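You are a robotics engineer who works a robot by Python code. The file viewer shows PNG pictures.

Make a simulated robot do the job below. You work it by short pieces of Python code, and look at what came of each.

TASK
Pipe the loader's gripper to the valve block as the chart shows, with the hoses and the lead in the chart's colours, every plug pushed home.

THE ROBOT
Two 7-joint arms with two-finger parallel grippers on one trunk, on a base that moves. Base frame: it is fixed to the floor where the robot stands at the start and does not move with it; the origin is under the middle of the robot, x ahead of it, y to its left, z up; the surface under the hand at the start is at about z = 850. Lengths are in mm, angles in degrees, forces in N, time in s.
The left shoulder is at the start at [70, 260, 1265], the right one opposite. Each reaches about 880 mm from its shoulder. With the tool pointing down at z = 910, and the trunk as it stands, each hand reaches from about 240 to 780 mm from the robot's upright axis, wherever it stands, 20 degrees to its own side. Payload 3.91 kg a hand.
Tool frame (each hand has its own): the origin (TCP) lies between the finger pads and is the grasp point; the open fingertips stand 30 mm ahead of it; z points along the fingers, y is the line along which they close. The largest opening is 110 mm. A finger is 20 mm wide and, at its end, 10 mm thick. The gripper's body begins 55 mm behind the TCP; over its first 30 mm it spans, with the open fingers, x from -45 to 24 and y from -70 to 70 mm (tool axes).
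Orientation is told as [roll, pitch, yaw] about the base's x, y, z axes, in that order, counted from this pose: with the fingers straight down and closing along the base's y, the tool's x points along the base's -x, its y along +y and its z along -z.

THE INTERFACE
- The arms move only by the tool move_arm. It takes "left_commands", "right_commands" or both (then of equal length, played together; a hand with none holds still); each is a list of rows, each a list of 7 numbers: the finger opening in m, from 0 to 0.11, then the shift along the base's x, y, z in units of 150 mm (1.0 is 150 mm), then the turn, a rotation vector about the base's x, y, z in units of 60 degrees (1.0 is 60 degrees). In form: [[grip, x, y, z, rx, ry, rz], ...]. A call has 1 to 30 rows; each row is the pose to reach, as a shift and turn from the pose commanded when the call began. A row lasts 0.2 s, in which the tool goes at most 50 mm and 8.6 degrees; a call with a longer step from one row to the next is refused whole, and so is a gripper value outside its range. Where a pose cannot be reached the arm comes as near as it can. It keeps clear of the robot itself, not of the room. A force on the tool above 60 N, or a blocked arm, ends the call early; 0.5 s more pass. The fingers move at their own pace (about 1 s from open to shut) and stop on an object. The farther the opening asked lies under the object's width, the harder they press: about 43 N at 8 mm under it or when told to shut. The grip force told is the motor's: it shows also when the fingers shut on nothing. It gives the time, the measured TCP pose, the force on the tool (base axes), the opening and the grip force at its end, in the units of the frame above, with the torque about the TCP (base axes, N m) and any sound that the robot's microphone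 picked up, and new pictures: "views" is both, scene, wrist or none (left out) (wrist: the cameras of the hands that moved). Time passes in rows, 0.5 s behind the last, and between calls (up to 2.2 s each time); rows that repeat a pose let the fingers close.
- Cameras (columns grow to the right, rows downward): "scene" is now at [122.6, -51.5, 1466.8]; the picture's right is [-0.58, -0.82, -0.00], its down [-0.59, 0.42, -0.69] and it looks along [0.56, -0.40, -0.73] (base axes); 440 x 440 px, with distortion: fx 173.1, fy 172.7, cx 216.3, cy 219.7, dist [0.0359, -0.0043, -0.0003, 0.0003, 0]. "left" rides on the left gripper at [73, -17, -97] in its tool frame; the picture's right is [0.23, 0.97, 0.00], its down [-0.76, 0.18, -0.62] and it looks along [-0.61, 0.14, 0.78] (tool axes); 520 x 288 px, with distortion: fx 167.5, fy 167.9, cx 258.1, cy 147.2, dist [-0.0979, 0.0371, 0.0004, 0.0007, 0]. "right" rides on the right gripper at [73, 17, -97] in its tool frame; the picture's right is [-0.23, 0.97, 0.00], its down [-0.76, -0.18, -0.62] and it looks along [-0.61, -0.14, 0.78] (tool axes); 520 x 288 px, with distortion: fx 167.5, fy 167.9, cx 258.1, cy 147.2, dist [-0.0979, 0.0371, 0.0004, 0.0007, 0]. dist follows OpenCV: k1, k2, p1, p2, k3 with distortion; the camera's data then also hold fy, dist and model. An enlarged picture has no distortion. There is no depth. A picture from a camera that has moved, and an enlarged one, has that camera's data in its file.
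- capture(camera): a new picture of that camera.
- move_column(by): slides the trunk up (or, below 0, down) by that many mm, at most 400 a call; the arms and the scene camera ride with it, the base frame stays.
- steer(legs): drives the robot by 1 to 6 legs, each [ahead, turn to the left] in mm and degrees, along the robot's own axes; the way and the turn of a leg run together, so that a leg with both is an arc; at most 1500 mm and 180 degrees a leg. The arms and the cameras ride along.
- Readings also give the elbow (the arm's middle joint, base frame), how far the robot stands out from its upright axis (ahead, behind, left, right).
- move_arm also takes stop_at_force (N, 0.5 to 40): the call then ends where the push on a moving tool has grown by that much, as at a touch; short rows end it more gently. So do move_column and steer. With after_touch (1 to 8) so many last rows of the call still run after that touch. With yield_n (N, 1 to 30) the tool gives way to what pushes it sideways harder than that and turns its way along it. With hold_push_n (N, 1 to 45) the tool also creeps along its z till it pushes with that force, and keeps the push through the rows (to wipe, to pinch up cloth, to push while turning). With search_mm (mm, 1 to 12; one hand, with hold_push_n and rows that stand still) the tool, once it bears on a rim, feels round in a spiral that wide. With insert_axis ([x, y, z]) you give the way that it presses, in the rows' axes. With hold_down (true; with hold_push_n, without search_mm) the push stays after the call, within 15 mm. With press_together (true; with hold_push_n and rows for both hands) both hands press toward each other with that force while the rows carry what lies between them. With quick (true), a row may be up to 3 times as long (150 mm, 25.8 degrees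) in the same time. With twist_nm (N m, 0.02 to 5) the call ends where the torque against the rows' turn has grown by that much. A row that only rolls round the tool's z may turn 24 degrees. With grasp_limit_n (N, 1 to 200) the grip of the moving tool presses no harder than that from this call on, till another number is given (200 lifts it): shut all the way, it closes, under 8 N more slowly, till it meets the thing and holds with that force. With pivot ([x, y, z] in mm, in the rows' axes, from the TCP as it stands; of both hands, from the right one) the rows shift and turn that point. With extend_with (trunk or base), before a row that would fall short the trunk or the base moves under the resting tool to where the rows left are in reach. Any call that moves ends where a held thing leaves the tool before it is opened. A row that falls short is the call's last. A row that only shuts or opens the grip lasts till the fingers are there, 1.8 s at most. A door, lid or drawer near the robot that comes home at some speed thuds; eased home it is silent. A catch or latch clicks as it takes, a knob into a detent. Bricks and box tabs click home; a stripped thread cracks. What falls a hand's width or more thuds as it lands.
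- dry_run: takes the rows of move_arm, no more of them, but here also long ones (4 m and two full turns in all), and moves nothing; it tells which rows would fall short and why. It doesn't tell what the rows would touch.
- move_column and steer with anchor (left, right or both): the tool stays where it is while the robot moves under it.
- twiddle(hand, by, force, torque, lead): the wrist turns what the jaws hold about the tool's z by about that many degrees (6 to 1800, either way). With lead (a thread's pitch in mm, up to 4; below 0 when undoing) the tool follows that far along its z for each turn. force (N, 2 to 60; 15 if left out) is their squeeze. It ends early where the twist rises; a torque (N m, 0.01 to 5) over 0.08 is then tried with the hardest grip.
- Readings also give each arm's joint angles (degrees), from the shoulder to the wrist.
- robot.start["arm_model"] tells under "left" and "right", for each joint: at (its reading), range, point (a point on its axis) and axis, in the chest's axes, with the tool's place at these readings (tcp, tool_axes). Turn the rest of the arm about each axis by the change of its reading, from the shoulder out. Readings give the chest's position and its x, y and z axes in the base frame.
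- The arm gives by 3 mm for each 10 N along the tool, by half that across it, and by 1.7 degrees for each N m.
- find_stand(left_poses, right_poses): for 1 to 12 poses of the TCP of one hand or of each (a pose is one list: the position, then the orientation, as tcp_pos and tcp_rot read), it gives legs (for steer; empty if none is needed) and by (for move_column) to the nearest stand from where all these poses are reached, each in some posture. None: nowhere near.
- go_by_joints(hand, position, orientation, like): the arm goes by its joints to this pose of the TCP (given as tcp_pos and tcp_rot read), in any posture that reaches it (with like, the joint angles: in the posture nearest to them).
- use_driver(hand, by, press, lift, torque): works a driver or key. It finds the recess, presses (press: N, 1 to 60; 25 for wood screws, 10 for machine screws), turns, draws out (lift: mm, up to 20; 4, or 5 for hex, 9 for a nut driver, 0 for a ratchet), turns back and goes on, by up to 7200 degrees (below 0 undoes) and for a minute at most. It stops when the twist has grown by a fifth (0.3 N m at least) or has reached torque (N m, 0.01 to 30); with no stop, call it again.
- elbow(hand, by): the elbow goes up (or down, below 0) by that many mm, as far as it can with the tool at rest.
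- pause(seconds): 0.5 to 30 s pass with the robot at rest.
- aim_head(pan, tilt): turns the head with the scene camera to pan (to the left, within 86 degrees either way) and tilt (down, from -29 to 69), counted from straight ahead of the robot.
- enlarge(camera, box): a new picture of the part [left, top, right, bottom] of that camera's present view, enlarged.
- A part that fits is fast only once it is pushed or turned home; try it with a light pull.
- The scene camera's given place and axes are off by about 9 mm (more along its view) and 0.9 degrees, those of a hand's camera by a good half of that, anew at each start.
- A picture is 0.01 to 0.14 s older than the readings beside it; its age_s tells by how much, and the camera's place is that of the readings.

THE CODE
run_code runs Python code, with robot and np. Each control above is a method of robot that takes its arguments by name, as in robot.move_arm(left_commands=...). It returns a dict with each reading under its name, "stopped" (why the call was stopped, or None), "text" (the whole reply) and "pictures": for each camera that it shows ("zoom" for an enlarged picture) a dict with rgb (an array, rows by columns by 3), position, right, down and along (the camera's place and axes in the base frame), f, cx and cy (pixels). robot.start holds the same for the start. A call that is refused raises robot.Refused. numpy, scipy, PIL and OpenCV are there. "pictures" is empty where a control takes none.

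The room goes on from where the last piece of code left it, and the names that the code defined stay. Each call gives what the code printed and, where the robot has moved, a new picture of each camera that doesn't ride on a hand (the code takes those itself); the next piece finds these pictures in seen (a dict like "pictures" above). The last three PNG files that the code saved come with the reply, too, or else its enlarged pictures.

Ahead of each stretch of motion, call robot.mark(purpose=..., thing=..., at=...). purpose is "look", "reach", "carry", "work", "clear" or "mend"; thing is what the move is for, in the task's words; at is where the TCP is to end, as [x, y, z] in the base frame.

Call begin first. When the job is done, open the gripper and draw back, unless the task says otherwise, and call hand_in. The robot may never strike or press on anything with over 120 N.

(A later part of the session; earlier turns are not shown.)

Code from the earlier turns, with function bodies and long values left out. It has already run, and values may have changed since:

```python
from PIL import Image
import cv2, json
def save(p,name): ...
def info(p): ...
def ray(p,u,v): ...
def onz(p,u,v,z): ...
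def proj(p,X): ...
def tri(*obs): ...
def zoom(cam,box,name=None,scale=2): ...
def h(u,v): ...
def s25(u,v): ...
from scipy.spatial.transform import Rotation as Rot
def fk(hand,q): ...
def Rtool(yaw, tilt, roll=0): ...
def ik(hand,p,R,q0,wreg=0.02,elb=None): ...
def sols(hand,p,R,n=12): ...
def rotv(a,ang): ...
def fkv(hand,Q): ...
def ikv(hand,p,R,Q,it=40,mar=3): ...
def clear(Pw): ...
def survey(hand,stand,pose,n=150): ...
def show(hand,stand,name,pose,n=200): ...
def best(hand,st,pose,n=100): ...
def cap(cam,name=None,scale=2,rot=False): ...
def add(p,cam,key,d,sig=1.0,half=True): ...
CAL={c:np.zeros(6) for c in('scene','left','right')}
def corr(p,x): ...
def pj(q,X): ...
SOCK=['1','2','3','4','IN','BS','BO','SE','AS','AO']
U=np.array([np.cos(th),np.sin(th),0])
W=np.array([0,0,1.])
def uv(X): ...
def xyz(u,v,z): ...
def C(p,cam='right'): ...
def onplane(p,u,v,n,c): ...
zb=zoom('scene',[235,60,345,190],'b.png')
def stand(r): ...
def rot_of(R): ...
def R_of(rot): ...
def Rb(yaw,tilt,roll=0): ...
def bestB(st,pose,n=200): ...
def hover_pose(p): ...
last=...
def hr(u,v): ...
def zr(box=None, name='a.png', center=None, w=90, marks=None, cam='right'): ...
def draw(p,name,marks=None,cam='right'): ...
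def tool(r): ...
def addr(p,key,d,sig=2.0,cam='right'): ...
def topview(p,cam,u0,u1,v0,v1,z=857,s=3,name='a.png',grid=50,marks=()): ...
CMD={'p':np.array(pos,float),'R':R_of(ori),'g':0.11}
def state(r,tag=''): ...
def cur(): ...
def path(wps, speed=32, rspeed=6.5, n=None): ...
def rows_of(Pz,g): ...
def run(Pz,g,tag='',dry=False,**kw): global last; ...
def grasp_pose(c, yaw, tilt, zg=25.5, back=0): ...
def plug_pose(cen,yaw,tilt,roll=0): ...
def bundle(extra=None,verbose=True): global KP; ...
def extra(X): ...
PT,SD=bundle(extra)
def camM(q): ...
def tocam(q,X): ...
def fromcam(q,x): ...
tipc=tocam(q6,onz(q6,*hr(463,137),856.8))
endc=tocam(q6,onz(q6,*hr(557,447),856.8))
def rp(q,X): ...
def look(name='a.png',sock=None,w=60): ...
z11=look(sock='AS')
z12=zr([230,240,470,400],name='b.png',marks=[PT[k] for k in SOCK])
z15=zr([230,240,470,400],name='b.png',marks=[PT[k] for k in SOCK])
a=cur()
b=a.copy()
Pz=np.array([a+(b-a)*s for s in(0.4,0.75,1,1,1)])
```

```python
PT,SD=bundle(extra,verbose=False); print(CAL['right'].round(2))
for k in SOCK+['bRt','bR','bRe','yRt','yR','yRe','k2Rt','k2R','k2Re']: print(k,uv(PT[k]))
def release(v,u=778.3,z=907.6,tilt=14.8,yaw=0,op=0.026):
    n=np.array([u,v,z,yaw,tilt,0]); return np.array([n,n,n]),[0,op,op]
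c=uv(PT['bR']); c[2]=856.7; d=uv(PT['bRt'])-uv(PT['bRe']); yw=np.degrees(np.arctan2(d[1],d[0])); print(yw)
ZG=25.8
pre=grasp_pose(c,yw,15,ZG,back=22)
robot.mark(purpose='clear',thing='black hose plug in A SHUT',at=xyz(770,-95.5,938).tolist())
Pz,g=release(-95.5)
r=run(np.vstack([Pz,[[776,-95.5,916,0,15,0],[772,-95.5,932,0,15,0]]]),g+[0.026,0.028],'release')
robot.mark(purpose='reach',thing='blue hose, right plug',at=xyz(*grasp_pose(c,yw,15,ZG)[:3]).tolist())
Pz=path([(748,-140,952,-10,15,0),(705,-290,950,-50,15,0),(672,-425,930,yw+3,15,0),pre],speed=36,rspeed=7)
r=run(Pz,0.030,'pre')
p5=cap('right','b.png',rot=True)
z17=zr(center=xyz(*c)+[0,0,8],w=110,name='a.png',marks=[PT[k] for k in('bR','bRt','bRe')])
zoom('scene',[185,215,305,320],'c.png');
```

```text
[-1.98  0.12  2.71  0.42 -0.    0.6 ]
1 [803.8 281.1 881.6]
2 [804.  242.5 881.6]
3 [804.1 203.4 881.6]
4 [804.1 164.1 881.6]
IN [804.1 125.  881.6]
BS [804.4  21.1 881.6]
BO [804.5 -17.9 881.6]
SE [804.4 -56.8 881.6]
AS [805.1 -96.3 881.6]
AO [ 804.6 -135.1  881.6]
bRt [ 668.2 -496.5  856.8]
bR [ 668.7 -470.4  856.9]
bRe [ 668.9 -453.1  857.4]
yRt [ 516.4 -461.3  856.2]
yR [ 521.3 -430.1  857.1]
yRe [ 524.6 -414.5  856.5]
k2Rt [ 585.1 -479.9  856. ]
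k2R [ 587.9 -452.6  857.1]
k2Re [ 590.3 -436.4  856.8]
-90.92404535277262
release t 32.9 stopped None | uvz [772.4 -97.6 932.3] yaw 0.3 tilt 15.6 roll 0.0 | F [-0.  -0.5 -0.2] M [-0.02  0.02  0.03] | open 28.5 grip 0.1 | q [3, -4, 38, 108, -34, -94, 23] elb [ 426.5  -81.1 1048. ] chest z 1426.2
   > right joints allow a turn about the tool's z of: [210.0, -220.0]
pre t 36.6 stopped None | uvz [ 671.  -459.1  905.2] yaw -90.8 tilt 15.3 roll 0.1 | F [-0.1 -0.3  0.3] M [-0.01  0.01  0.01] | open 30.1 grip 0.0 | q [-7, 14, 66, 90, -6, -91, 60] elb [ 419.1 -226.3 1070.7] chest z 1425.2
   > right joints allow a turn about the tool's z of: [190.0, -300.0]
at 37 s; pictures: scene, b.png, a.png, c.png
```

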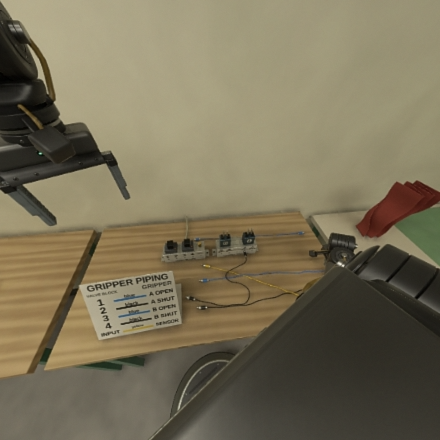

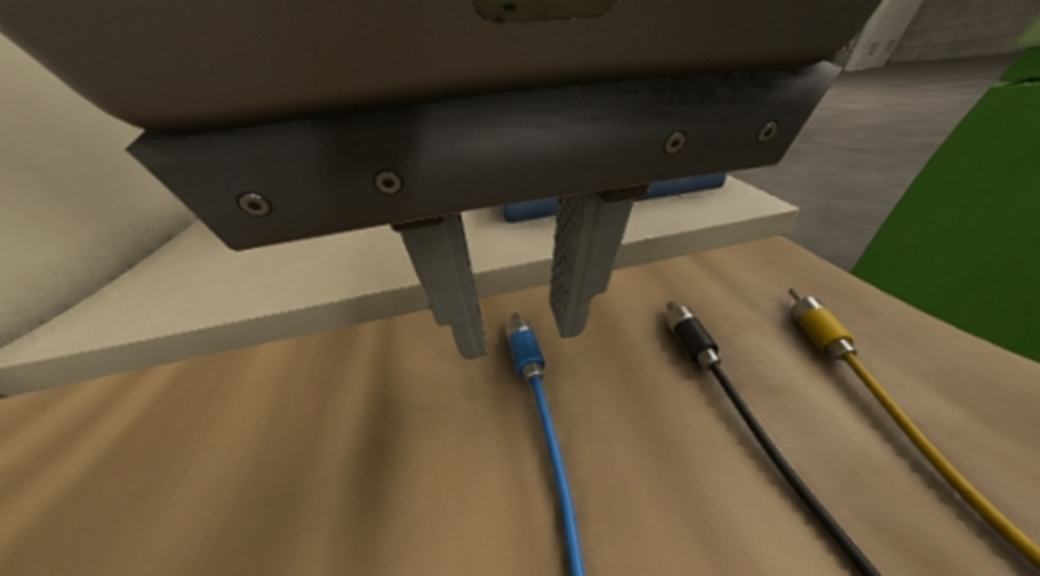

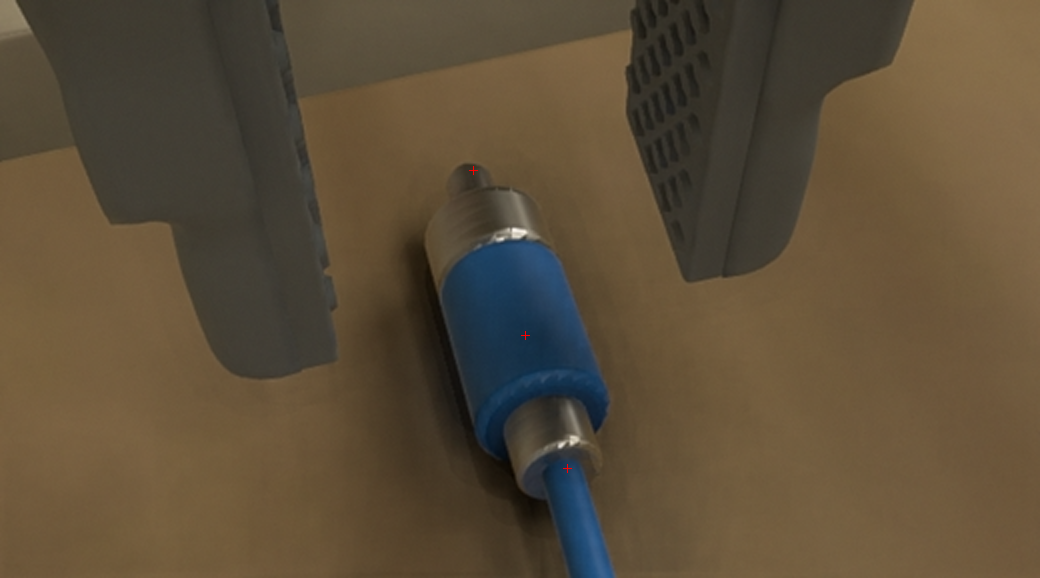

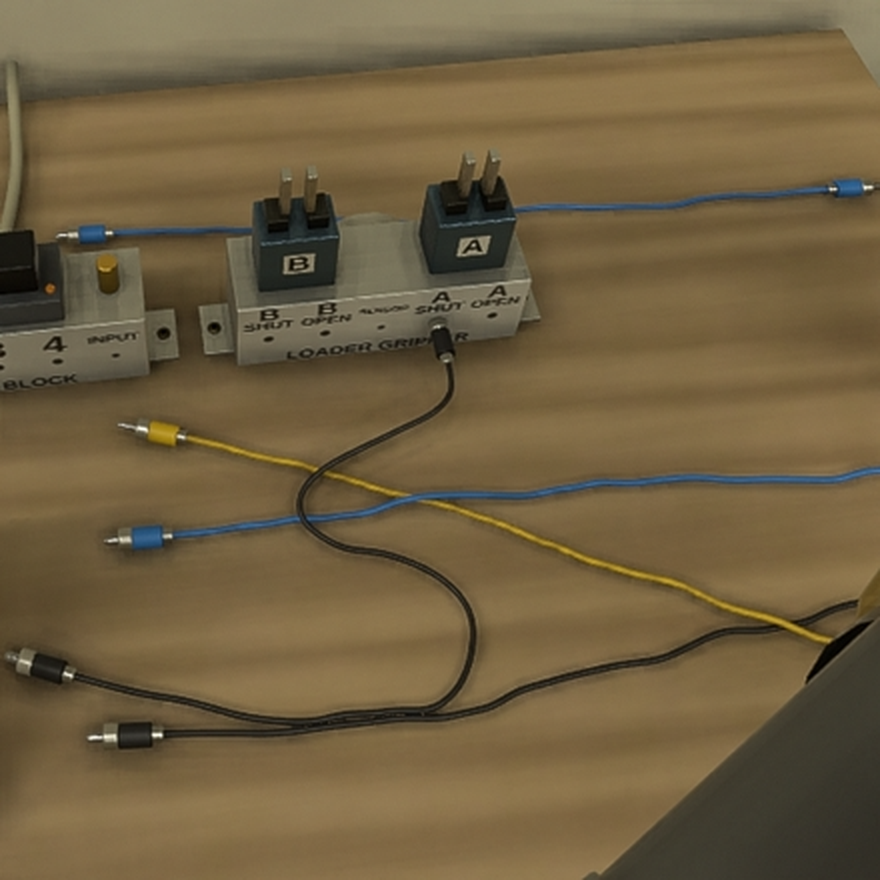

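```python
# bring my record of the commanded pose in line with the robot's after the force stop
CMD['p']=CMD['p']+xyz(0.8,-0.2,0.4); CMD['R']=CMD['R']@(Rb(-0.2,14.5,-0.1).T@Rb(0,15,0))
def run(Pz,g,tag='',dry=False,**kw):
    global last
    Pz=np.array(Pz,float); rows=rows_of(Pz,g); a=cur()
    if dry:
        r=robot.dry_run(right_commands=rows); print(r['text']); return r
    r=robot.move_arm(right_commands=rows,**kw); last=r
    CMD['g']=rows[-1][0]
    if r['stopped'] is None and 'hold_push_n' not in kw:
        x=Pz[-1]; CMD['p']=xyz(*x[:3]); CMD['R']=Rb(*x[3:])
    elif r['stopped'] and "on the row's line" in r['stopped']:
        L=np.vstack([a,Pz]); L=np.vstack([np.linspace(L[i],L[i+1],30) for i in range(len(L)-1)])
        x=L[np.linalg.norm(L[:,:3]-uv(r['right_tcp_pos']),axis=1).argmin()]; CMD['p']=xyz(*x[:3]); CMD['R']=Rb(*x[3:])
    else:
        CMD['p'],CMD['R']=tool(r); print('!! commanded pose taken from reading')
    state(r,tag); return r
def camtcp(p): return uv(p['position']-tool(last)[1]@np.array([72.5,17,-97.5]))
CEN=endc+(tipc-endc)*15.6/44.6   # body centre in camera frame for the reference grasp
def aim(z,tip,end,zpl=856.8):
    q=C(z); T=onz(q,*hr(*tip),zpl); E=onz(q,*hr(*end),zpl); d=uv(T-E); L=np.linalg.norm(T-E)
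    cen=E+(T-E)/L*15.6
    ref=fromcam(q,CEN); dref=uv(fromcam(q,tipc)-fromcam(q,endc))
    dy=(np.degrees(np.arctan2(d[1],d[0])-np.arctan2(dref[1],dref[0]))+180)%360-180
    a=cur(); zm=(camtcp(z)[2]+uv(last['right_tcp_pos'])[2])/2
    print('plug',uv(cen),'len %.1f yaw %.1f dyaw %.1f'%(L,np.degrees(np.arctan2(d[1],d[0])),dy),'shift',uv(cen-ref),'| cmd',a.round(1),'cam',camtcp(z),'read',uv(last['right_tcp_pos']))
    return uv(cen-ref),dy
sh,dy=aim(z17,(466,169),(560,468))
```

```text
plug [ 669.3 -469.3  856.8] len 43.2 yaw -90.7 dyaw 0.7 shift [ -2.   -1.9 -21.7] | cmd [ 669.7 -458.2  903.3  -90.7   15.5    0.1] cam [ 671.9 -458.4  904.9] read [ 671.  -459.1  905.2]
at 37 s; pictures: none, as the robot has not moved
```

```python
def grab(sh,dyaw,dz,tilt=15,op=None,name='a.png'):
    a=cur(); b=a+np.array([sh[0],sh[1],dz,dyaw,0,0]); b[4]=tilt; b[5]=0
    op=op or CMD['g']
    Pz=[a+(b-a)*s for s in(0.2,0.5,0.75,0.9,0.96,1)]
    for x,s in zip(Pz,(0.4,0.8,1,1,1,1)): x[[0,1,3,4,5]]=(a+(b-a)*s)[[0,1,3,4,5]]
    r=run(Pz,op,'down',stop_at_force=3)
    x=cur()
    if r['stopped']: x[2]+=0.6
    r=run([x]*3,0,'shut')
    p=cap('right'); q=C(p); print('cam',camtcp(p),'cmd',cur().round(1))
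    return zr(center=fromcam(q,CEN),w=110,name=name,marks=[fromcam(q,tipc),fromcam(q,endc)])
z18=grab(sh,0.3,-22.6)
```

```text
down t 38.2 stopped None | uvz [ 668.4 -461.3  881.8] yaw -90.3 tilt 15.0 roll 0.1 | F [0.9 0.3 1.9] M [ 0.07  0.01 -0.05] | open 30.1 grip 0.0 | q [-7, 14, 65, 86, -6, -87, 60] elb [ 418.3 -227.9 1063.4] chest z 1425.3
   > right joints allow a turn about the tool's z of: [270.0, -360.0]
shut t 39.4 stopped None | uvz [ 668.  -461.2  881.8] yaw -90.4 tilt 15.0 roll 0.0 | F [-1.   0.7  4. ] M [0.   0.05 0.01] | open 11.9 grip 42.9 | q [-7, 14, 65, 86, -6, -87, 60] elb [ 418.3 -227.9 1063.4] chest z 1425.2
   > right joints allow a turn about the tool's z of: [270.0, -360.0]
cam [ 668.6 -459.8  881.7] cmd [ 667.7 -460.1  880.7  -90.4   15.    -0. ]
at 40 s; pictures: scene, a.png
```

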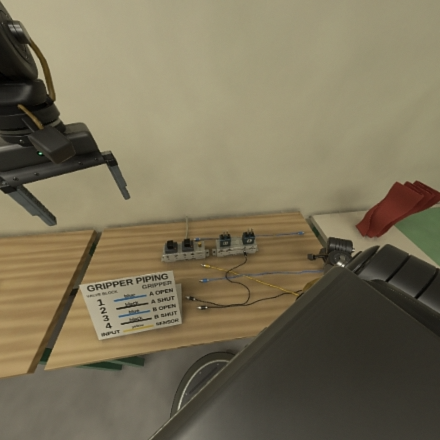

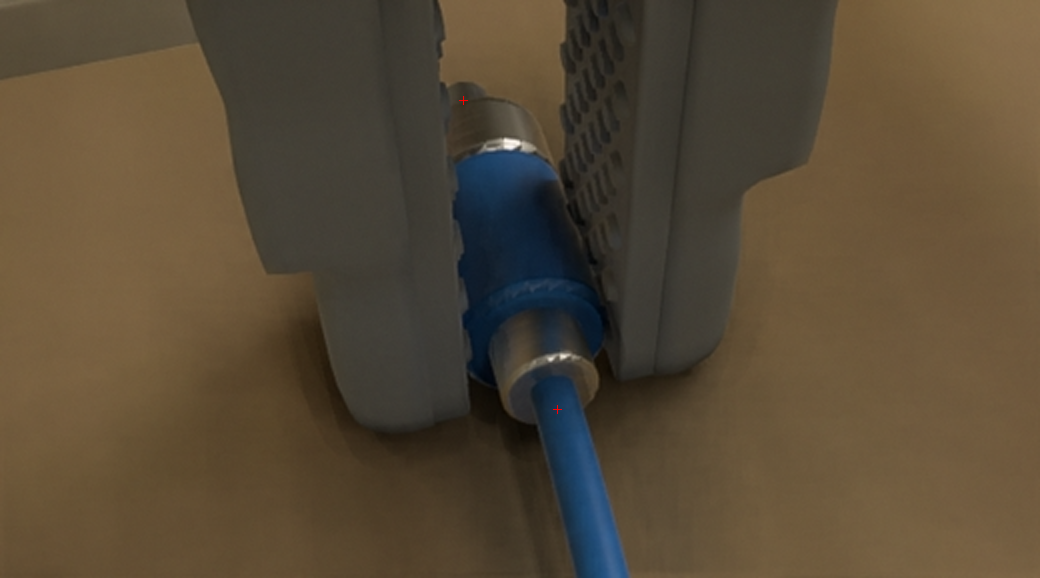

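```python
def inhand(z,tip,end,zc=None):
    # camera-frame place of tip and rear end of a plug lying on the table, hand at the table
    q=C(z); zc=zc if zc is not None else 0
    # plug axis plane: as the reference grasp, raised by zc in the hand
    up=camM(q).T@W; c0=up@tipc+zc
    out=[]
    for px in(tip,end):
        o,d=ray(q,*hr(*px)); dc=camM(q).T@d; out.append(dc*c0/(up@dc))
    f=(tipc-endc)/np.linalg.norm(tipc-endc)
    print('fwd tip %.1f end %.1f len %.1f'%((out[0]-tipc)@f,(out[1]-endc)@f,np.linalg.norm(out[0]-out[1])),'lat %.1f %.1f'%((out[0]-tipc)@np.cross(up,f),(out[1]-endc)@np.cross(up,f)))
    return out
TIP,END=inhand(z18,(461,88),(551,389),0.6)
SV={k:uv(PT[k])[1] for k in SOCK}; SV['AS']=-96.0
tgt=np.array([762.0,SV['AO']+0.1,907.4,0,15,0])
robot.mark(purpose='carry',thing='blue hose plug to A OPEN',at=xyz(*tgt[:3]).tolist())
Pz=path([(668,-455,912,-89,15,0),(685,-350,936,-62,15,0),(715,-215,930,-22,15,0),(738,tgt[1]-6,911,-2,15,0),(752,tgt[1],907.6,0,15,0),tgt],speed=26)
r=run(Pz,0,'carry')
def look(name='a.png',sock=None,w=60):
    p=cap('right'); q=C(p); tip=fromcam(q,TIP)
    print('cam tcp',camtcp(p),'tip',uv(tip),'cmd',cur().round(1))
    return zr(center=tip-6*U,w=w,name=name,marks=[tip,fromcam(q,END)]+([PT[sock]] if sock else []))
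z19=look(sock='AO'); cap('right','b.png',rot=True);
```

```text
fwd tip 1.3 end 1.8 len 44.1 lat -0.1 0.1
carry t 43.9 stopped None | uvz [ 764.8 -135.1  909.6] yaw -0.0 tilt 15.0 roll -0.2 | F [ 0.1  0.7 -0.2] M [-0.02  0.    0.  ] | open 11.9 grip 42.9 | q [2, -4, 45, 105, -36, -90, 19] elb [ 422.4  -90.1 1048.9] chest z 1425.6
   > right joints allow a turn about the tool's z of: [240.0, -220.0]
cam tcp [ 764.2 -134.7  909.1] tip [ 803.2 -135.7  883.1] cmd [ 762.  -135.   907.4   -0.    15.     0. ]
at 45 s; pictures: scene, a.png, b.png
```

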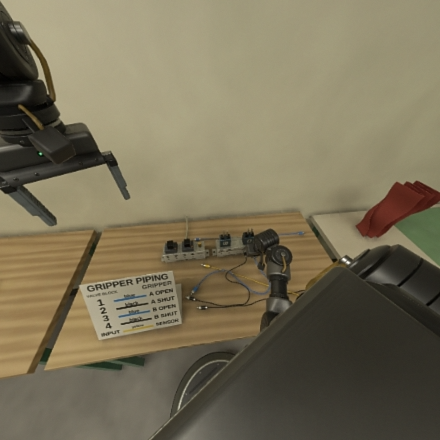

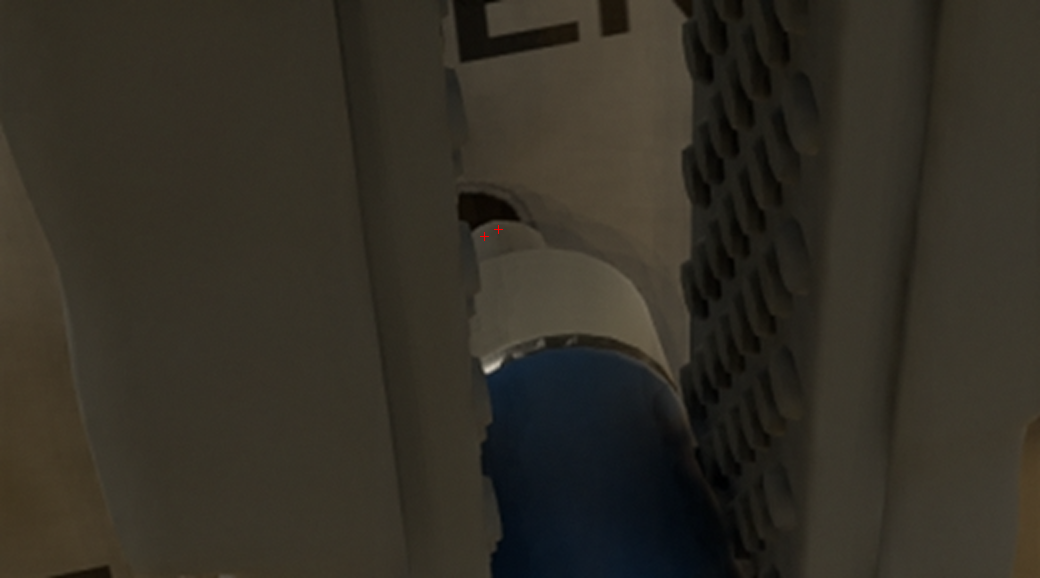

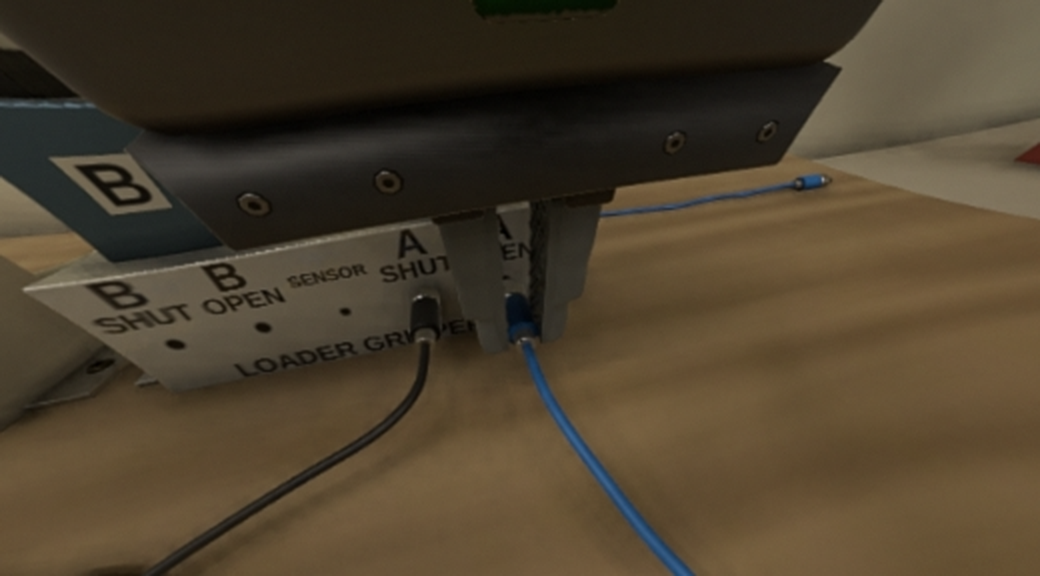

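```python
CMD['p']=CMD['p']+xyz(1.5,-0.2,1.5)
def align(z,hole,uface=804.6):
    q=C(z); tip=uv(fromcam(q,TIP)); rd=uv(last['right_tcp_pos']); ct=camtcp(z)
    du=(rd[0]-ct[0])/2   # average the two readings for the depth
    H=uv(onplane(q,*hr(*hole),U,uface-du)); print('gap %.1f dv %.1f dz %.1f'%(H[0]-tip[0],H[1]-tip[1],H[2]-tip[2]),'read',rd,'cam',ct,'cmd',cur().round(1))
    return H-tip
def push(gap,dv,dz,depth=11.5,over=10,tag='push'):
    a=cur(); tot=gap+depth+over
    ds=[0.3,1.2]+list(np.arange(3,tot,2.0))+[tot]
    Pz=np.array([a+np.array([d,dv,dz,0,0,0]) for d in ds])
    return run(Pz,0,tag,stop_at_force=28)
e=align(z19,(473,225))
robot.mark(purpose='work',thing='push blue hose plug home in A OPEN',at=xyz(777.7,SV['AO'],907.4).tolist())
r=push(e[0],e[1],(e[2]-2.0)/2)
z20=look(sock='AO')
```

```text
gap 1.1 dv 1.3 dz 0.0 read [ 764.8 -135.1  909.6] cam [ 764.4 -134.8  908.8] cmd [ 763.5 -135.2  908.9   -0.    15.     0. ]
push t 47.7 stopped None | uvz [ 776.4 -135.1  908.9] yaw -0.1 tilt 14.1 roll -0.1 | F [-17.3  -0.8   4.5] M [-0.02  0.29  0.05] | open 11.8 grip 43.4 | q [4, -1, 43, 101, -35, -90, 20] elb [ 438.9  -97.2 1049.2] chest z 1426.3
   > right joints allow a turn about the tool's z of: [250.0, -230.0]
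   > heard: snap
cam tcp [ 777.3 -133.5  906.8] tip [ 816.1 -134.5  880.5] cmd [ 786.1 -133.9  907.9   -0.    15.     0. ]
at 48 s; pictures: scene, a.png
```

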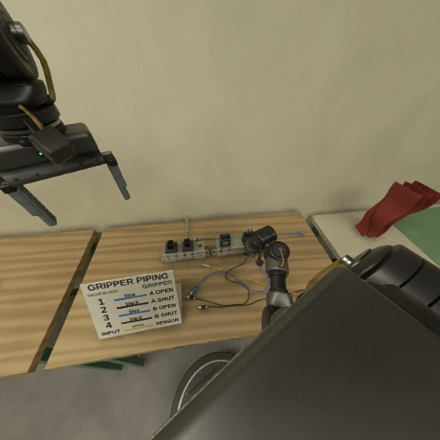

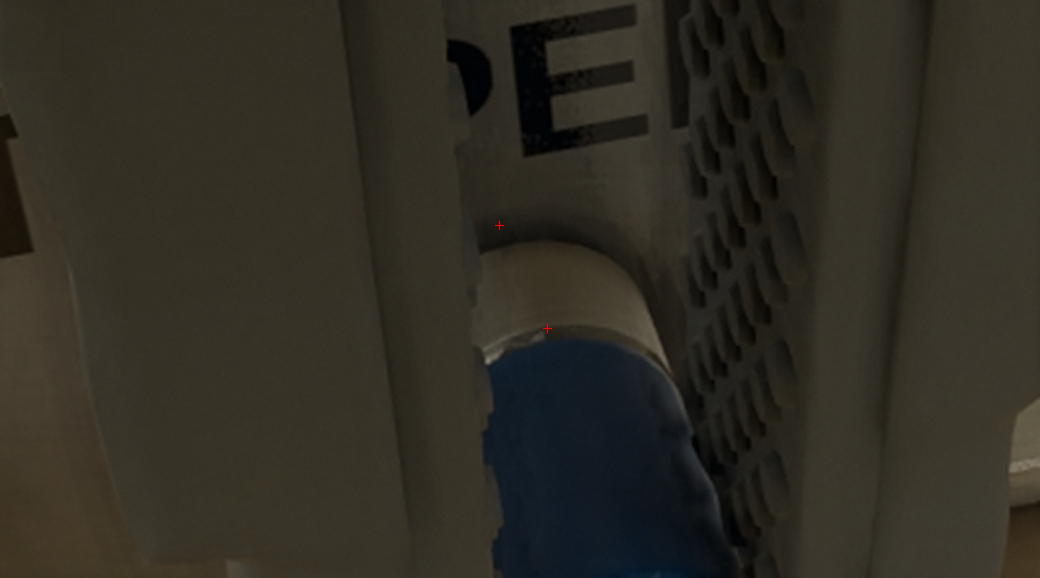

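```python
def pullcheck(thing,back=3.2):
    a=cur(); m=(uv(last['right_tcp_pos'])+camtcp(cap('right')))/2
    F=uv(last['right_wrist_force']); home=a[0]+F[0]*0.43-0.8; home=(home+m[0])/2
    b=a.copy(); b[0]=home-back
    robot.mark(purpose='work',thing='light pull on '+thing,at=xyz(*b[:3]).tolist())
    r=run([a+(b-a)*s for s in(0.4,0.8,1,1)],0,'pull')
    m2=(uv(r['right_tcp_pos'])+camtcp(cap('right')))/2; F=uv(r['right_wrist_force'])
    print('home',round(home,1),'was',m,'now',m2,'pull',F[0])
    return home,(F[0]>1.8 and m[0]-m2[0]<2.2)
def letgo(thing,home,op=0.026,up=26,tilt=None):
    a=cur(); n=a.copy(); n[0]=home-0.3
    e1=n+[-2,0,8,0,0,0]; e2=n+[-6,0,up,0,0,0]
    robot.mark(purpose='clear',thing=thing,at=xyz(*e2[:3]).tolist())
    return run([n,n,n,e1,e2],[0,op,op,op,op],'release')
home,ok=pullcheck('blue hose plug in A OPEN'); z21=look(sock='AO',name='b.png')
if ok:
    letgo('blue hose plug in A OPEN',home)
    zoom('scene',[185,215,335,320],'c.png')
```

```text
pull t 48.6 stopped None | uvz [ 777.6 -134.6  906.7] yaw -0.1 tilt 15.4 roll -0.1 | F [ 7.8 -0.3  1.1] M [-0.02 -0.24 -0.02] | open 11.8 grip 43.1 | q [2, -2, 43, 103, -35, -88, 20] elb [ 425.8  -99.2 1046.6] chest z 1425.3
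   > right joints allow a turn about the tool's z of: [240.0, -230.0]
home 777.4 was [ 776.85 -134.3   907.85] now [ 777.3 -133.9  906.4] pull 7.8
cam tcp [ 777.  -133.2  906.1] tip [ 816.4 -134.5  880.6] cmd [ 774.2 -133.9  907.9   -0.    15.     0. ]
release t 50.3 stopped None | uvz [ 770.9 -131.4  931.4] yaw -0.0 tilt 15.1 roll 0.1 | F [-0.7 -0.1 -0.6] M [-0.02  0.   -0.01] | open 26.0 grip 0.0 | q [6, -5, 48, 108, -36, -94, 16] elb [ 436.8  -68.6 1052.7] chest z 1425.6
   > right joints allow a turn about the tool's z of: [220.0, -210.0]
at 50 s; pictures: scene, b.png, c.png
```

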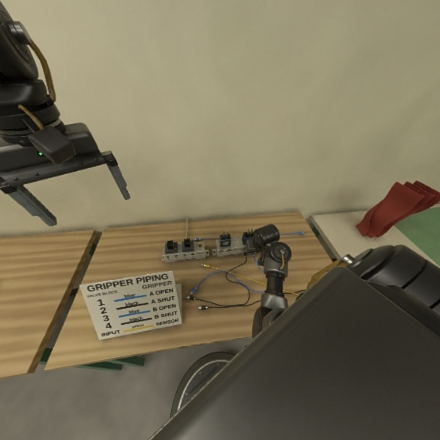

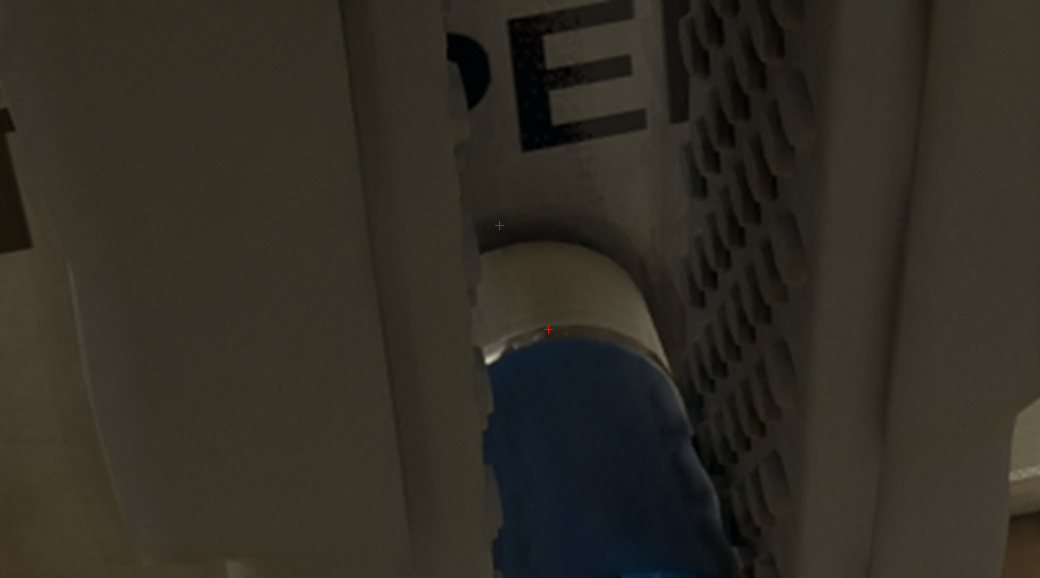

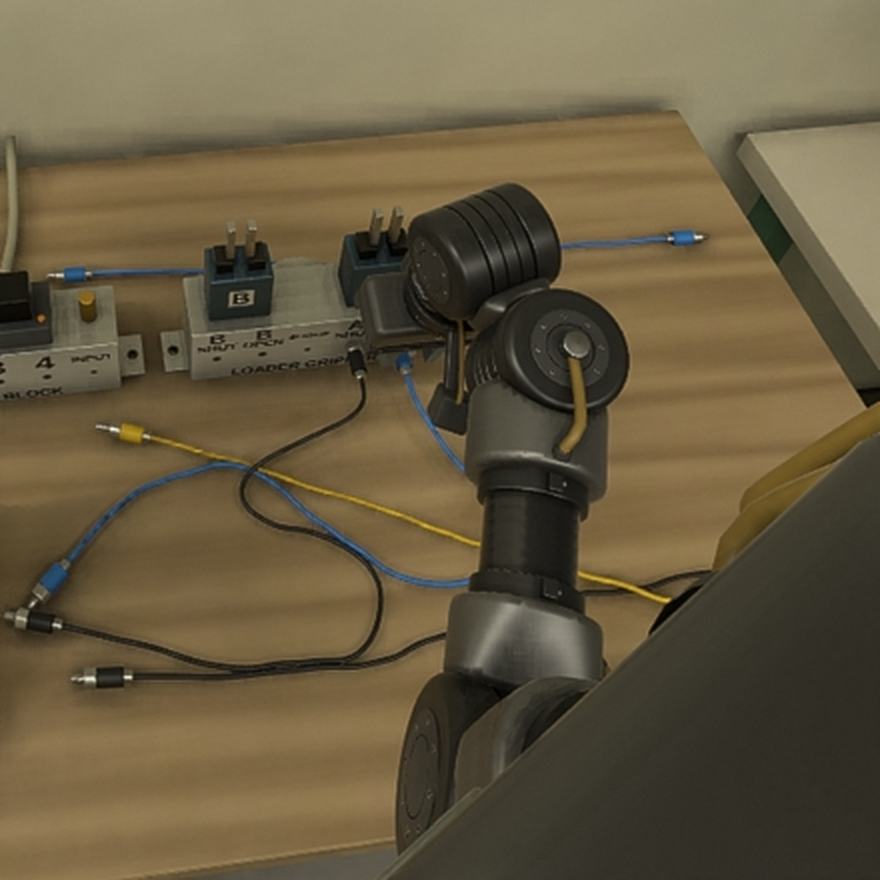

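```python
zs8=zoom('scene',[172,272,222,322],'a.png')
zl3=zoom('left',[170,0,270,55],'b.png')
pl3=cap('left'); ps3=cap('scene')
zs9=zoom('scene',[170,235,290,325]); topview(zs9,'scene',500,880,-280,320,z=856,s=1.8,name='c.png');
```

```text
at 50 s; pictures: a.png, b.png, c.png
```

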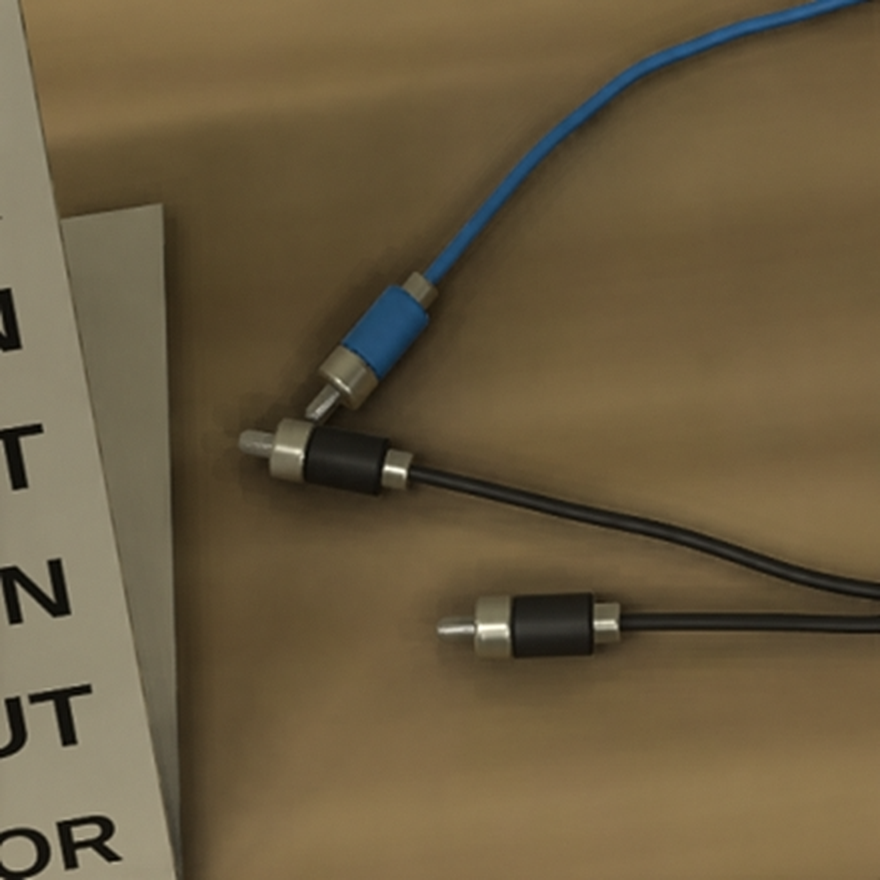

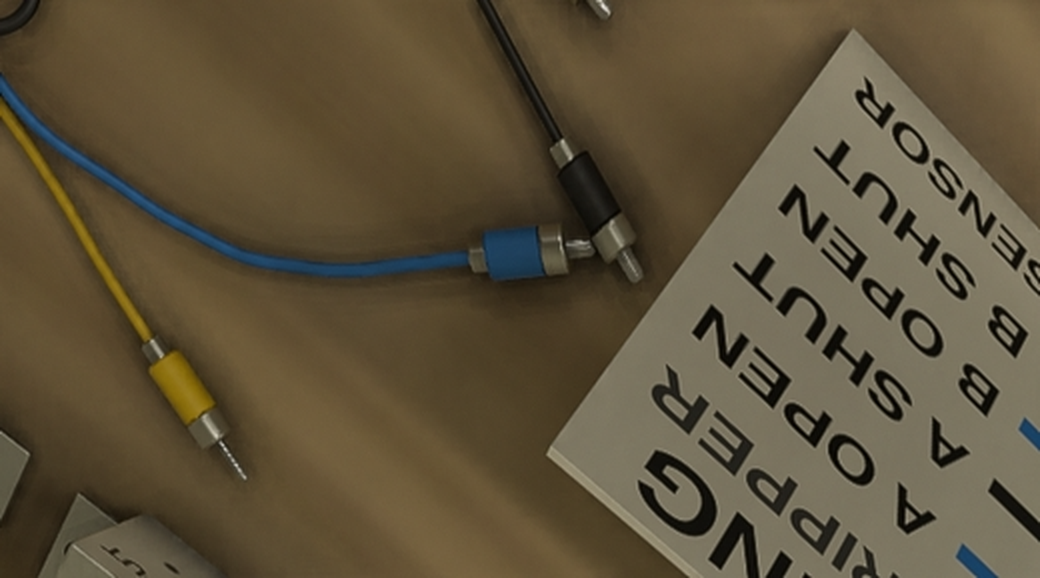

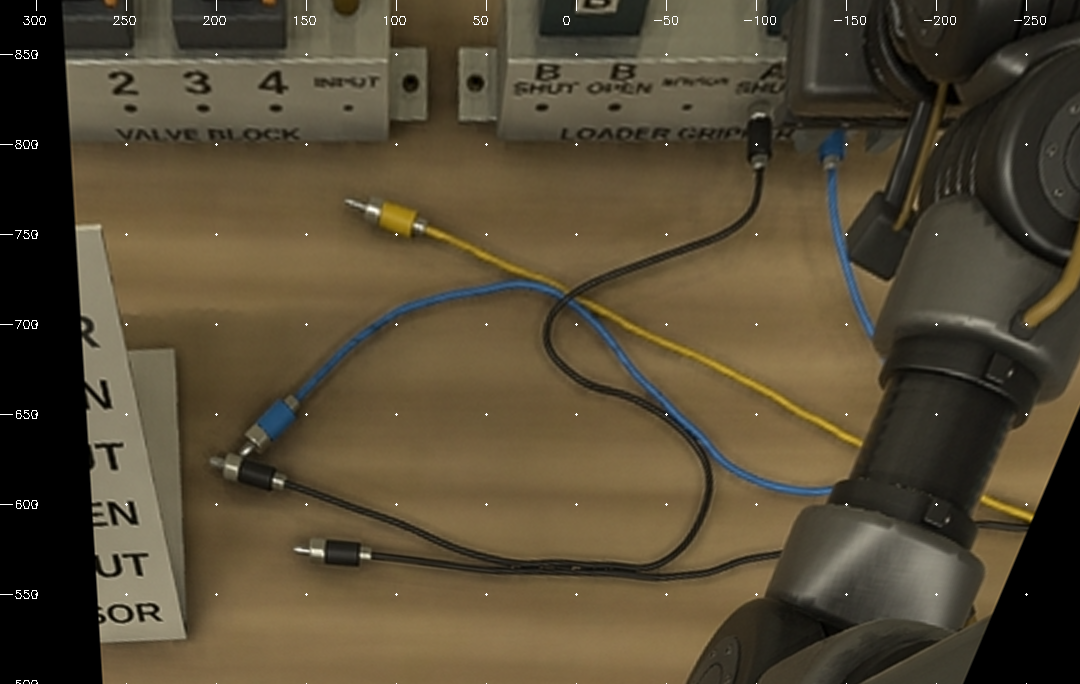

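```python
from scipy.spatial import cKDTree
def boxpts(a,b,s=6):
    g=[np.linspace(x,y,max(2,int(abs(y-x)/s)+1)) for x,y in zip(a,b)]
    G=np.stack(np.meshgrid(*g,indexing='ij'),-1).reshape(-1,3)
    m=np.zeros(len(G),bool)
    for i in range(3): m|=(G[:,i]==g[i][0])|(G[:,i]==g[i][-1])
    return G[m]
plate=np.array([[525+122*s+o,v,853+208*s] for s in np.linspace(0,1,50) for v in np.arange(219,522,5) for o in(-2,2)])
gus=np.array([[u,v,z] for v in(278,284) for z in np.arange(853,1020,4) for u in np.arange(525+122*(z-853)/208,677-(z-853)*0.344+1,4)])
OB={'chart':np.vstack([plate,gus,boxpts((525,219,850),(689,522,854))]),
 'vb':np.vstack([boxpts((805,104,850),(864,301,919),4),boxpts((811,156,919),(858,214,947),4),boxpts((811,234,919),(858,292,947),4),boxpts((823,168,947),(847,198,978),4),boxpts((823,246,947),(847,276,978),4),boxpts((827,118,919),(841,132,947),4),boxpts((864,196,870),(1090,208,900))]),
 'gb':np.vstack([boxpts((805,-156,850),(864,42,919),4),boxpts((817,-142,919),(853,-88,975),4),boxpts((817,-25,919),(853,29,975),4),boxpts((828,-128,975),(842,-102,1021),4),boxpts((828,-12,975),(842,14,1021),4)])}
TR={k:cKDTree(v) for k,v in OB.items()}
Mc=np.array([[-0.2261,0.9741,0],[-0.7637,-0.1777,-0.6205],[-0.6045,-0.14,0.7842]]).T
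cambox=boxpts((-16,-16,-30),(16,16,2),4)@Mc.T+[72.5,17,-97.5]
cyl=np.array([[r*np.cos(a),r*np.sin(a),z] for a in np.arange(0,6.28,0.15) for z,r in[(-105,38),(-120,42),(-135,45),(-150,45)]])
def handpts(op=26):
    return np.vstack([boxpts((-24,-66,-75),(24,66,-55)),boxpts((-45,-66,-102),(24,66,-70)),cambox,cyl,boxpts((-10,-op/2-14,-55),(10,op/2+14,10)),boxpts((-10,-op/2-10,10),(10,op/2+10,30))])
HP=handpts()
def track(Pz,q0=None):
    st=stand(last); Rh=Rot.from_euler('z',st[2],degrees=True).as_matrix(); o=np.array([st[0],st[1],st[3]])
    q=np.array(q0 if q0 is not None else last['right_joint angles'],float)[None]; out=[]
    for x in Pz:
        Q,P=ikv('right',Rh.T@(x[:3]-o),Rh.T@Rtool(*x[3:]),q,it=25,mar=2)
        if len(Q): q=Q; out.append((Q[0],P[0]@Rh.T+o))
        else: out.append((None,None))
    return out
def check(Pz,q0=None,every=False):
    Pz=np.atleast_2d(Pz); res={k:(1e9,-1) for k in list(TR)+['arm','table']}; tk=track(Pz,q0)
    for i,x in enumerate(Pz):
        X=HP@Rtool(*x[3:]).T+x[:3]; row={k:t.query(X)[0].min() for k,t in TR.items()}; row['table']=X[:,2].min()-850
        q,P=tk[i]
        if q is None: row['arm']=-99
        else:
            row['arm']=min(min(t.query(np.linspace(P[a],P[b],8))[0].min()-r_ for t in TR.values()) for a,b,r_ in[(1,3,60),(3,4,55),(4,5,58),(5,5,62)])
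        for k,v in row.items():
            if v<res[k][0]: res[k]=(round(float(v),1),i)
        if every: print(i,x.round(0),{k:round(float(v)) for k,v in row.items()},None if q is None else q.round(0))
    print(res,'end q',None if tk[-1][0] is None else tk[-1][0].round(0)); return tk[-1][0]
q=C(zs8,'scene')
def plugfrom(q,tip,end,conv=h):
    T=uv(onz(q,*conv(*tip),856.8)); E=uv(onz(q,*conv(*end),856.8)); d=T-E; L=np.linalg.norm(d)
    return E+d/L*15.6,np.degrees(np.arctan2(d[1],d[0])),L
ql=C(zl3,'left')
print('blue',plugfrom(q,(309,419),(430,281)),plugfrom(ql,(596,247),(470,260)))
print('k1',plugfrom(q,(238,440),(411,472)),plugfrom(ql,(639,284),(557,142)))
print('k2',plugfrom(q,(438,628),(621,622)))
print('y',plugfrom(ql,(246,481),(148,342)))
for nm,c_,yw,t in[('yL',(757,98,856.8),68,15),('bL',(647,167,856.8),141,10),('bL',(647,167,856.8),141,13),('k1L',(616,177,856.8),72,14),('k1L',(616,177,856.8),72,16),('k2L',(573,130,856.8),87,15)]:
    gp=grasp_pose(c_,yw,t,25.6); print(nm,t,bestB(stand(last),(gp[:3],*gp[3:])),bestB(stand(last),(gp[:3]+[0,0,45],*gp[3:])))
    check([grasp_pose(c_,yw,t,25.6,back=b) for b in(45,20,0)],q0=[-4,-6,-9,115,5,-102,-46])
for k,t in[('1',10),('1',13),('2',14),('2',16)]:
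    print(k,t); check([grasp_pose((u,SV[k],881.6),0,t,25.6) for u in(765,772,788)],q0=[38,0,-32,56,-53,-78,109])
```

```text
blue (array([646.37709584, 166.03778096, 856.8       ]), np.float64(134.44194187322842), np.float64(43.55984389320053)) (array([647.77550124, 169.03377254, 856.8       ]), np.float64(136.01479496011717), np.float64(43.918219453889535))
k1 (array([615.69243915, 176.4391429 , 856.8       ]), np.float64(73.26312719467835), np.float64(43.753514144580414)) (array([617.61823684, 178.23136082, 856.8       ]), np.float64(73.16416010484622), np.float64(44.19423039266548))
k2 (array([572.57325278, 129.0394394 , 856.8       ]), np.float64(84.94977157516725), np.float64(43.16758042790909))
y (array([759.12743904, 100.03327421, 856.8       ]), np.float64(70.81120284400727), np.float64(48.070781146139055))
yL 15 (25, [37.0, 38.0, -61.0, 87.0, -59.0, -35.0, 73.0], [667.0, -200.0, 1183.0]) (17, [9.0, -5.0, 2.0, 98.0, 38.0, -97.0, -79.0], [454.0, -36.0, 1058.0])
{'chart': (110.9, 0), 'vb': (23.1, 2), 'gb': (10.1, 2), 'arm': (44.8, 2), 'table': (-0.0, 2)} end q [  8. -11.  15.  92.  10. -88. -65.]
bL 10 (13, [5.0, -8.0, -8.0, 93.0, 13.0, -101.0, -116.0], [418.0, -27.0, 1056.0]) (5, [5.0, -10.0, -5.0, 100.0, 1.0, -109.0, -108.0], [416.0, -18.0, 1058.0])
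{'chart': (26.3, 0), 'vb': (84.5, 2), 'gb': (89.0, 1), 'arm': (18.6, 2), 'table': (0.7, 2)} end q [   5.  -11.    1.   93.  -11. -101. -102.]
bL 13 (12, [7.0, -7.0, -11.0, 91.0, 32.0, -103.0, -132.0], [429.0, -24.0, 1057.0]) (4, [6.0, -12.0, -0.0, 99.0, -0.0, -110.0, -111.0], [412.0, -4.0, 1061.0])
{'chart': (27.4, 2), 'vb': (78.7, 2), 'gb': (81.1, 1), 'arm': (28.0, 2), 'table': (0.3, 2)} end q [   5.  -13.    5.   92.  -10. -102. -106.]
k1L 14 (17, [37.0, 27.0, -73.0, 99.0, -65.0, -50.0, 94.0], [651.0, -130.0, 1151.0]) (19, [-4.0, -3.0, -21.0, 111.0, 18.0, -96.0, -41.0], [380.0, -79.0, 1047.0])
{'chart': (10.0, 2), 'vb': (126.6, 2), 'gb': (158.2, 2), 'arm': (38.4, 2), 'table': (0.1, 2)} end q [ -6.  -7. -13. 103.   6. -87. -38.]
k1L 16 (19, [39.0, 28.0, -79.0, 101.0, -58.0, -49.0, 93.0], [661.0, -137.0, 1162.0]) (20, [-4.0, -2.0, -24.0, 111.0, 32.0, -94.0, -53.0], [382.0, -81.0, 1047.0])
{'chart': (13.7, 2), 'vb': (127.8, 2), 'gb': (157.7, 2), 'arm': (45.1, 2), 'table': (-0.2, 2)} end q [ -7.  -9. -11. 104.   6. -85. -42.]
k2L 15 (24, [34.0, 34.0, -77.0, 109.0, -60.0, -49.0, 80.0], [645.0, -181.0, 1154.0]) (17, [-13.0, -4.0, -16.0, 119.0, 23.0, -98.0, -68.0], [325.0, -100.0, 1052.0])
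{'chart': (70.8, 2), 'vb': (167.4, 2), 'gb': (173.5, 2), 'arm': (97.2, 2), 'table': (-0.0, 2)} end q [-15. -13.  -3. 111.   4. -89. -65.]
1 10
{'chart': (11.8, 0), 'vb': (6.4, 2), 'gb': (179.3, 2), 'arm': (23.3, 0), 'table': (25.5, 0)} end q [ 41.  -0. -31.  51. -53. -76. 106.]
1 13
{'chart': (6.1, 0), 'vb': (6.4, 2), 'gb': (179.6, 2), 'arm': (12.3, 0), 'table': (25.1, 2)} end q [ 40.   1. -35.  54. -51. -76. 108.]
2 14
{'chart': (6.1, 0), 'vb': (6.4, 2), 'gb': (143.0, 2), 'arm': (8.5, 0), 'table': (24.9, 0)} end q [ 35.   5. -31.  63. -57. -79. 110.]
2 16
{'chart': (0.8, 0), 'vb': (6.4, 2), 'gb': (143.3, 2), 'arm': (1.1, 0), 'table': (24.6, 0)} end q [ 35.   6. -34.  65. -55. -79. 111.]
at 50 s; pictures: none, as the robot has not moved
```

```python
def edges(a,b):
    c=np.array([[x,y,z] for x in(a[0],b[0]) for y in(a[1],b[1]) for z in(a[2],b[2])],float)
    return [(c[i],c[j]) for i in range(8) for j in range(i) if bin(i^j).count('1')==1]
def overlay(p,P0,Rr,name,cam='scene',joints=None):
    im=cv2.resize(p['rgb'],None,fx=2,fy=2,interpolation=cv2.INTER_CUBIC); im=np.clip(im*1.5,0,255).astype('u1'); q=C(p,cam)
    E=[(e,(255,0,0)) for e in edges((-24,-66,-75),(24,66,-55))]+[(e,(0,255,0)) for e in edges((-45,-66,-102),(24,66,-70))]+[((Mc@a+[72.5,17,-97.5],Mc@b+[72.5,17,-97.5]),(0,255,255)) for a,b in edges((-16,-16,-30),(16,16,2))]
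    for (a,b),col in E:
        x=pj(q,np.array([P0+Rr@a,P0+Rr@b]))*2+.5; cv2.line(im,tuple(x[0].round().astype(int).tolist()),tuple(x[1].round().astype(int).tolist()),col,1)
    if joints is not None:
        for X,r_ in joints:
            x=pj(q,X)[0]*2+.5; d=(X-q['position'])@q['along']; cv2.circle(im,tuple(x.round().astype(int).tolist()),int(2*q['f']*r_/d),(255,255,0),1)
    Image.fromarray(im).save(name)
overlay(zb,np.array([658.8,-305.0,1387.7]),R_of([-0.1,0.1,9.6]),'a.png')
zs10=zoom('scene',[230,215,305,310])
P0,Rr=tool(last); _,_,Pj=fk('right',last['right_joint angles']); Pj=Pj@np.array(last['chest axes'])+last['chest position']
overlay(zs10,P0,Rr,'b.png',joints=[(Pj[4],58),(Pj[5],62)]); print([uv(x) for x in Pj])
zl4=zoom('left',[0,0,130,72]); overlay(zl4,P0,Rr,'c.png',cam='left',joints=[(Pj[4],58),(Pj[5],62)])
```

```text
[array([ 355.9,  -43.2, 1425.8]), array([ 389.9, -107.1, 1425.8]), array([ 394.7,  -92.6, 1313.2]), array([ 435. ,  -69.1, 1050.7]), array([ 650.4, -151.3, 1091. ]), array([ 720.9, -130.7, 1115.9]), array([ 735.1, -130.7, 1062.8])]
at 50 s; pictures: a.png, b.png, c.png
```

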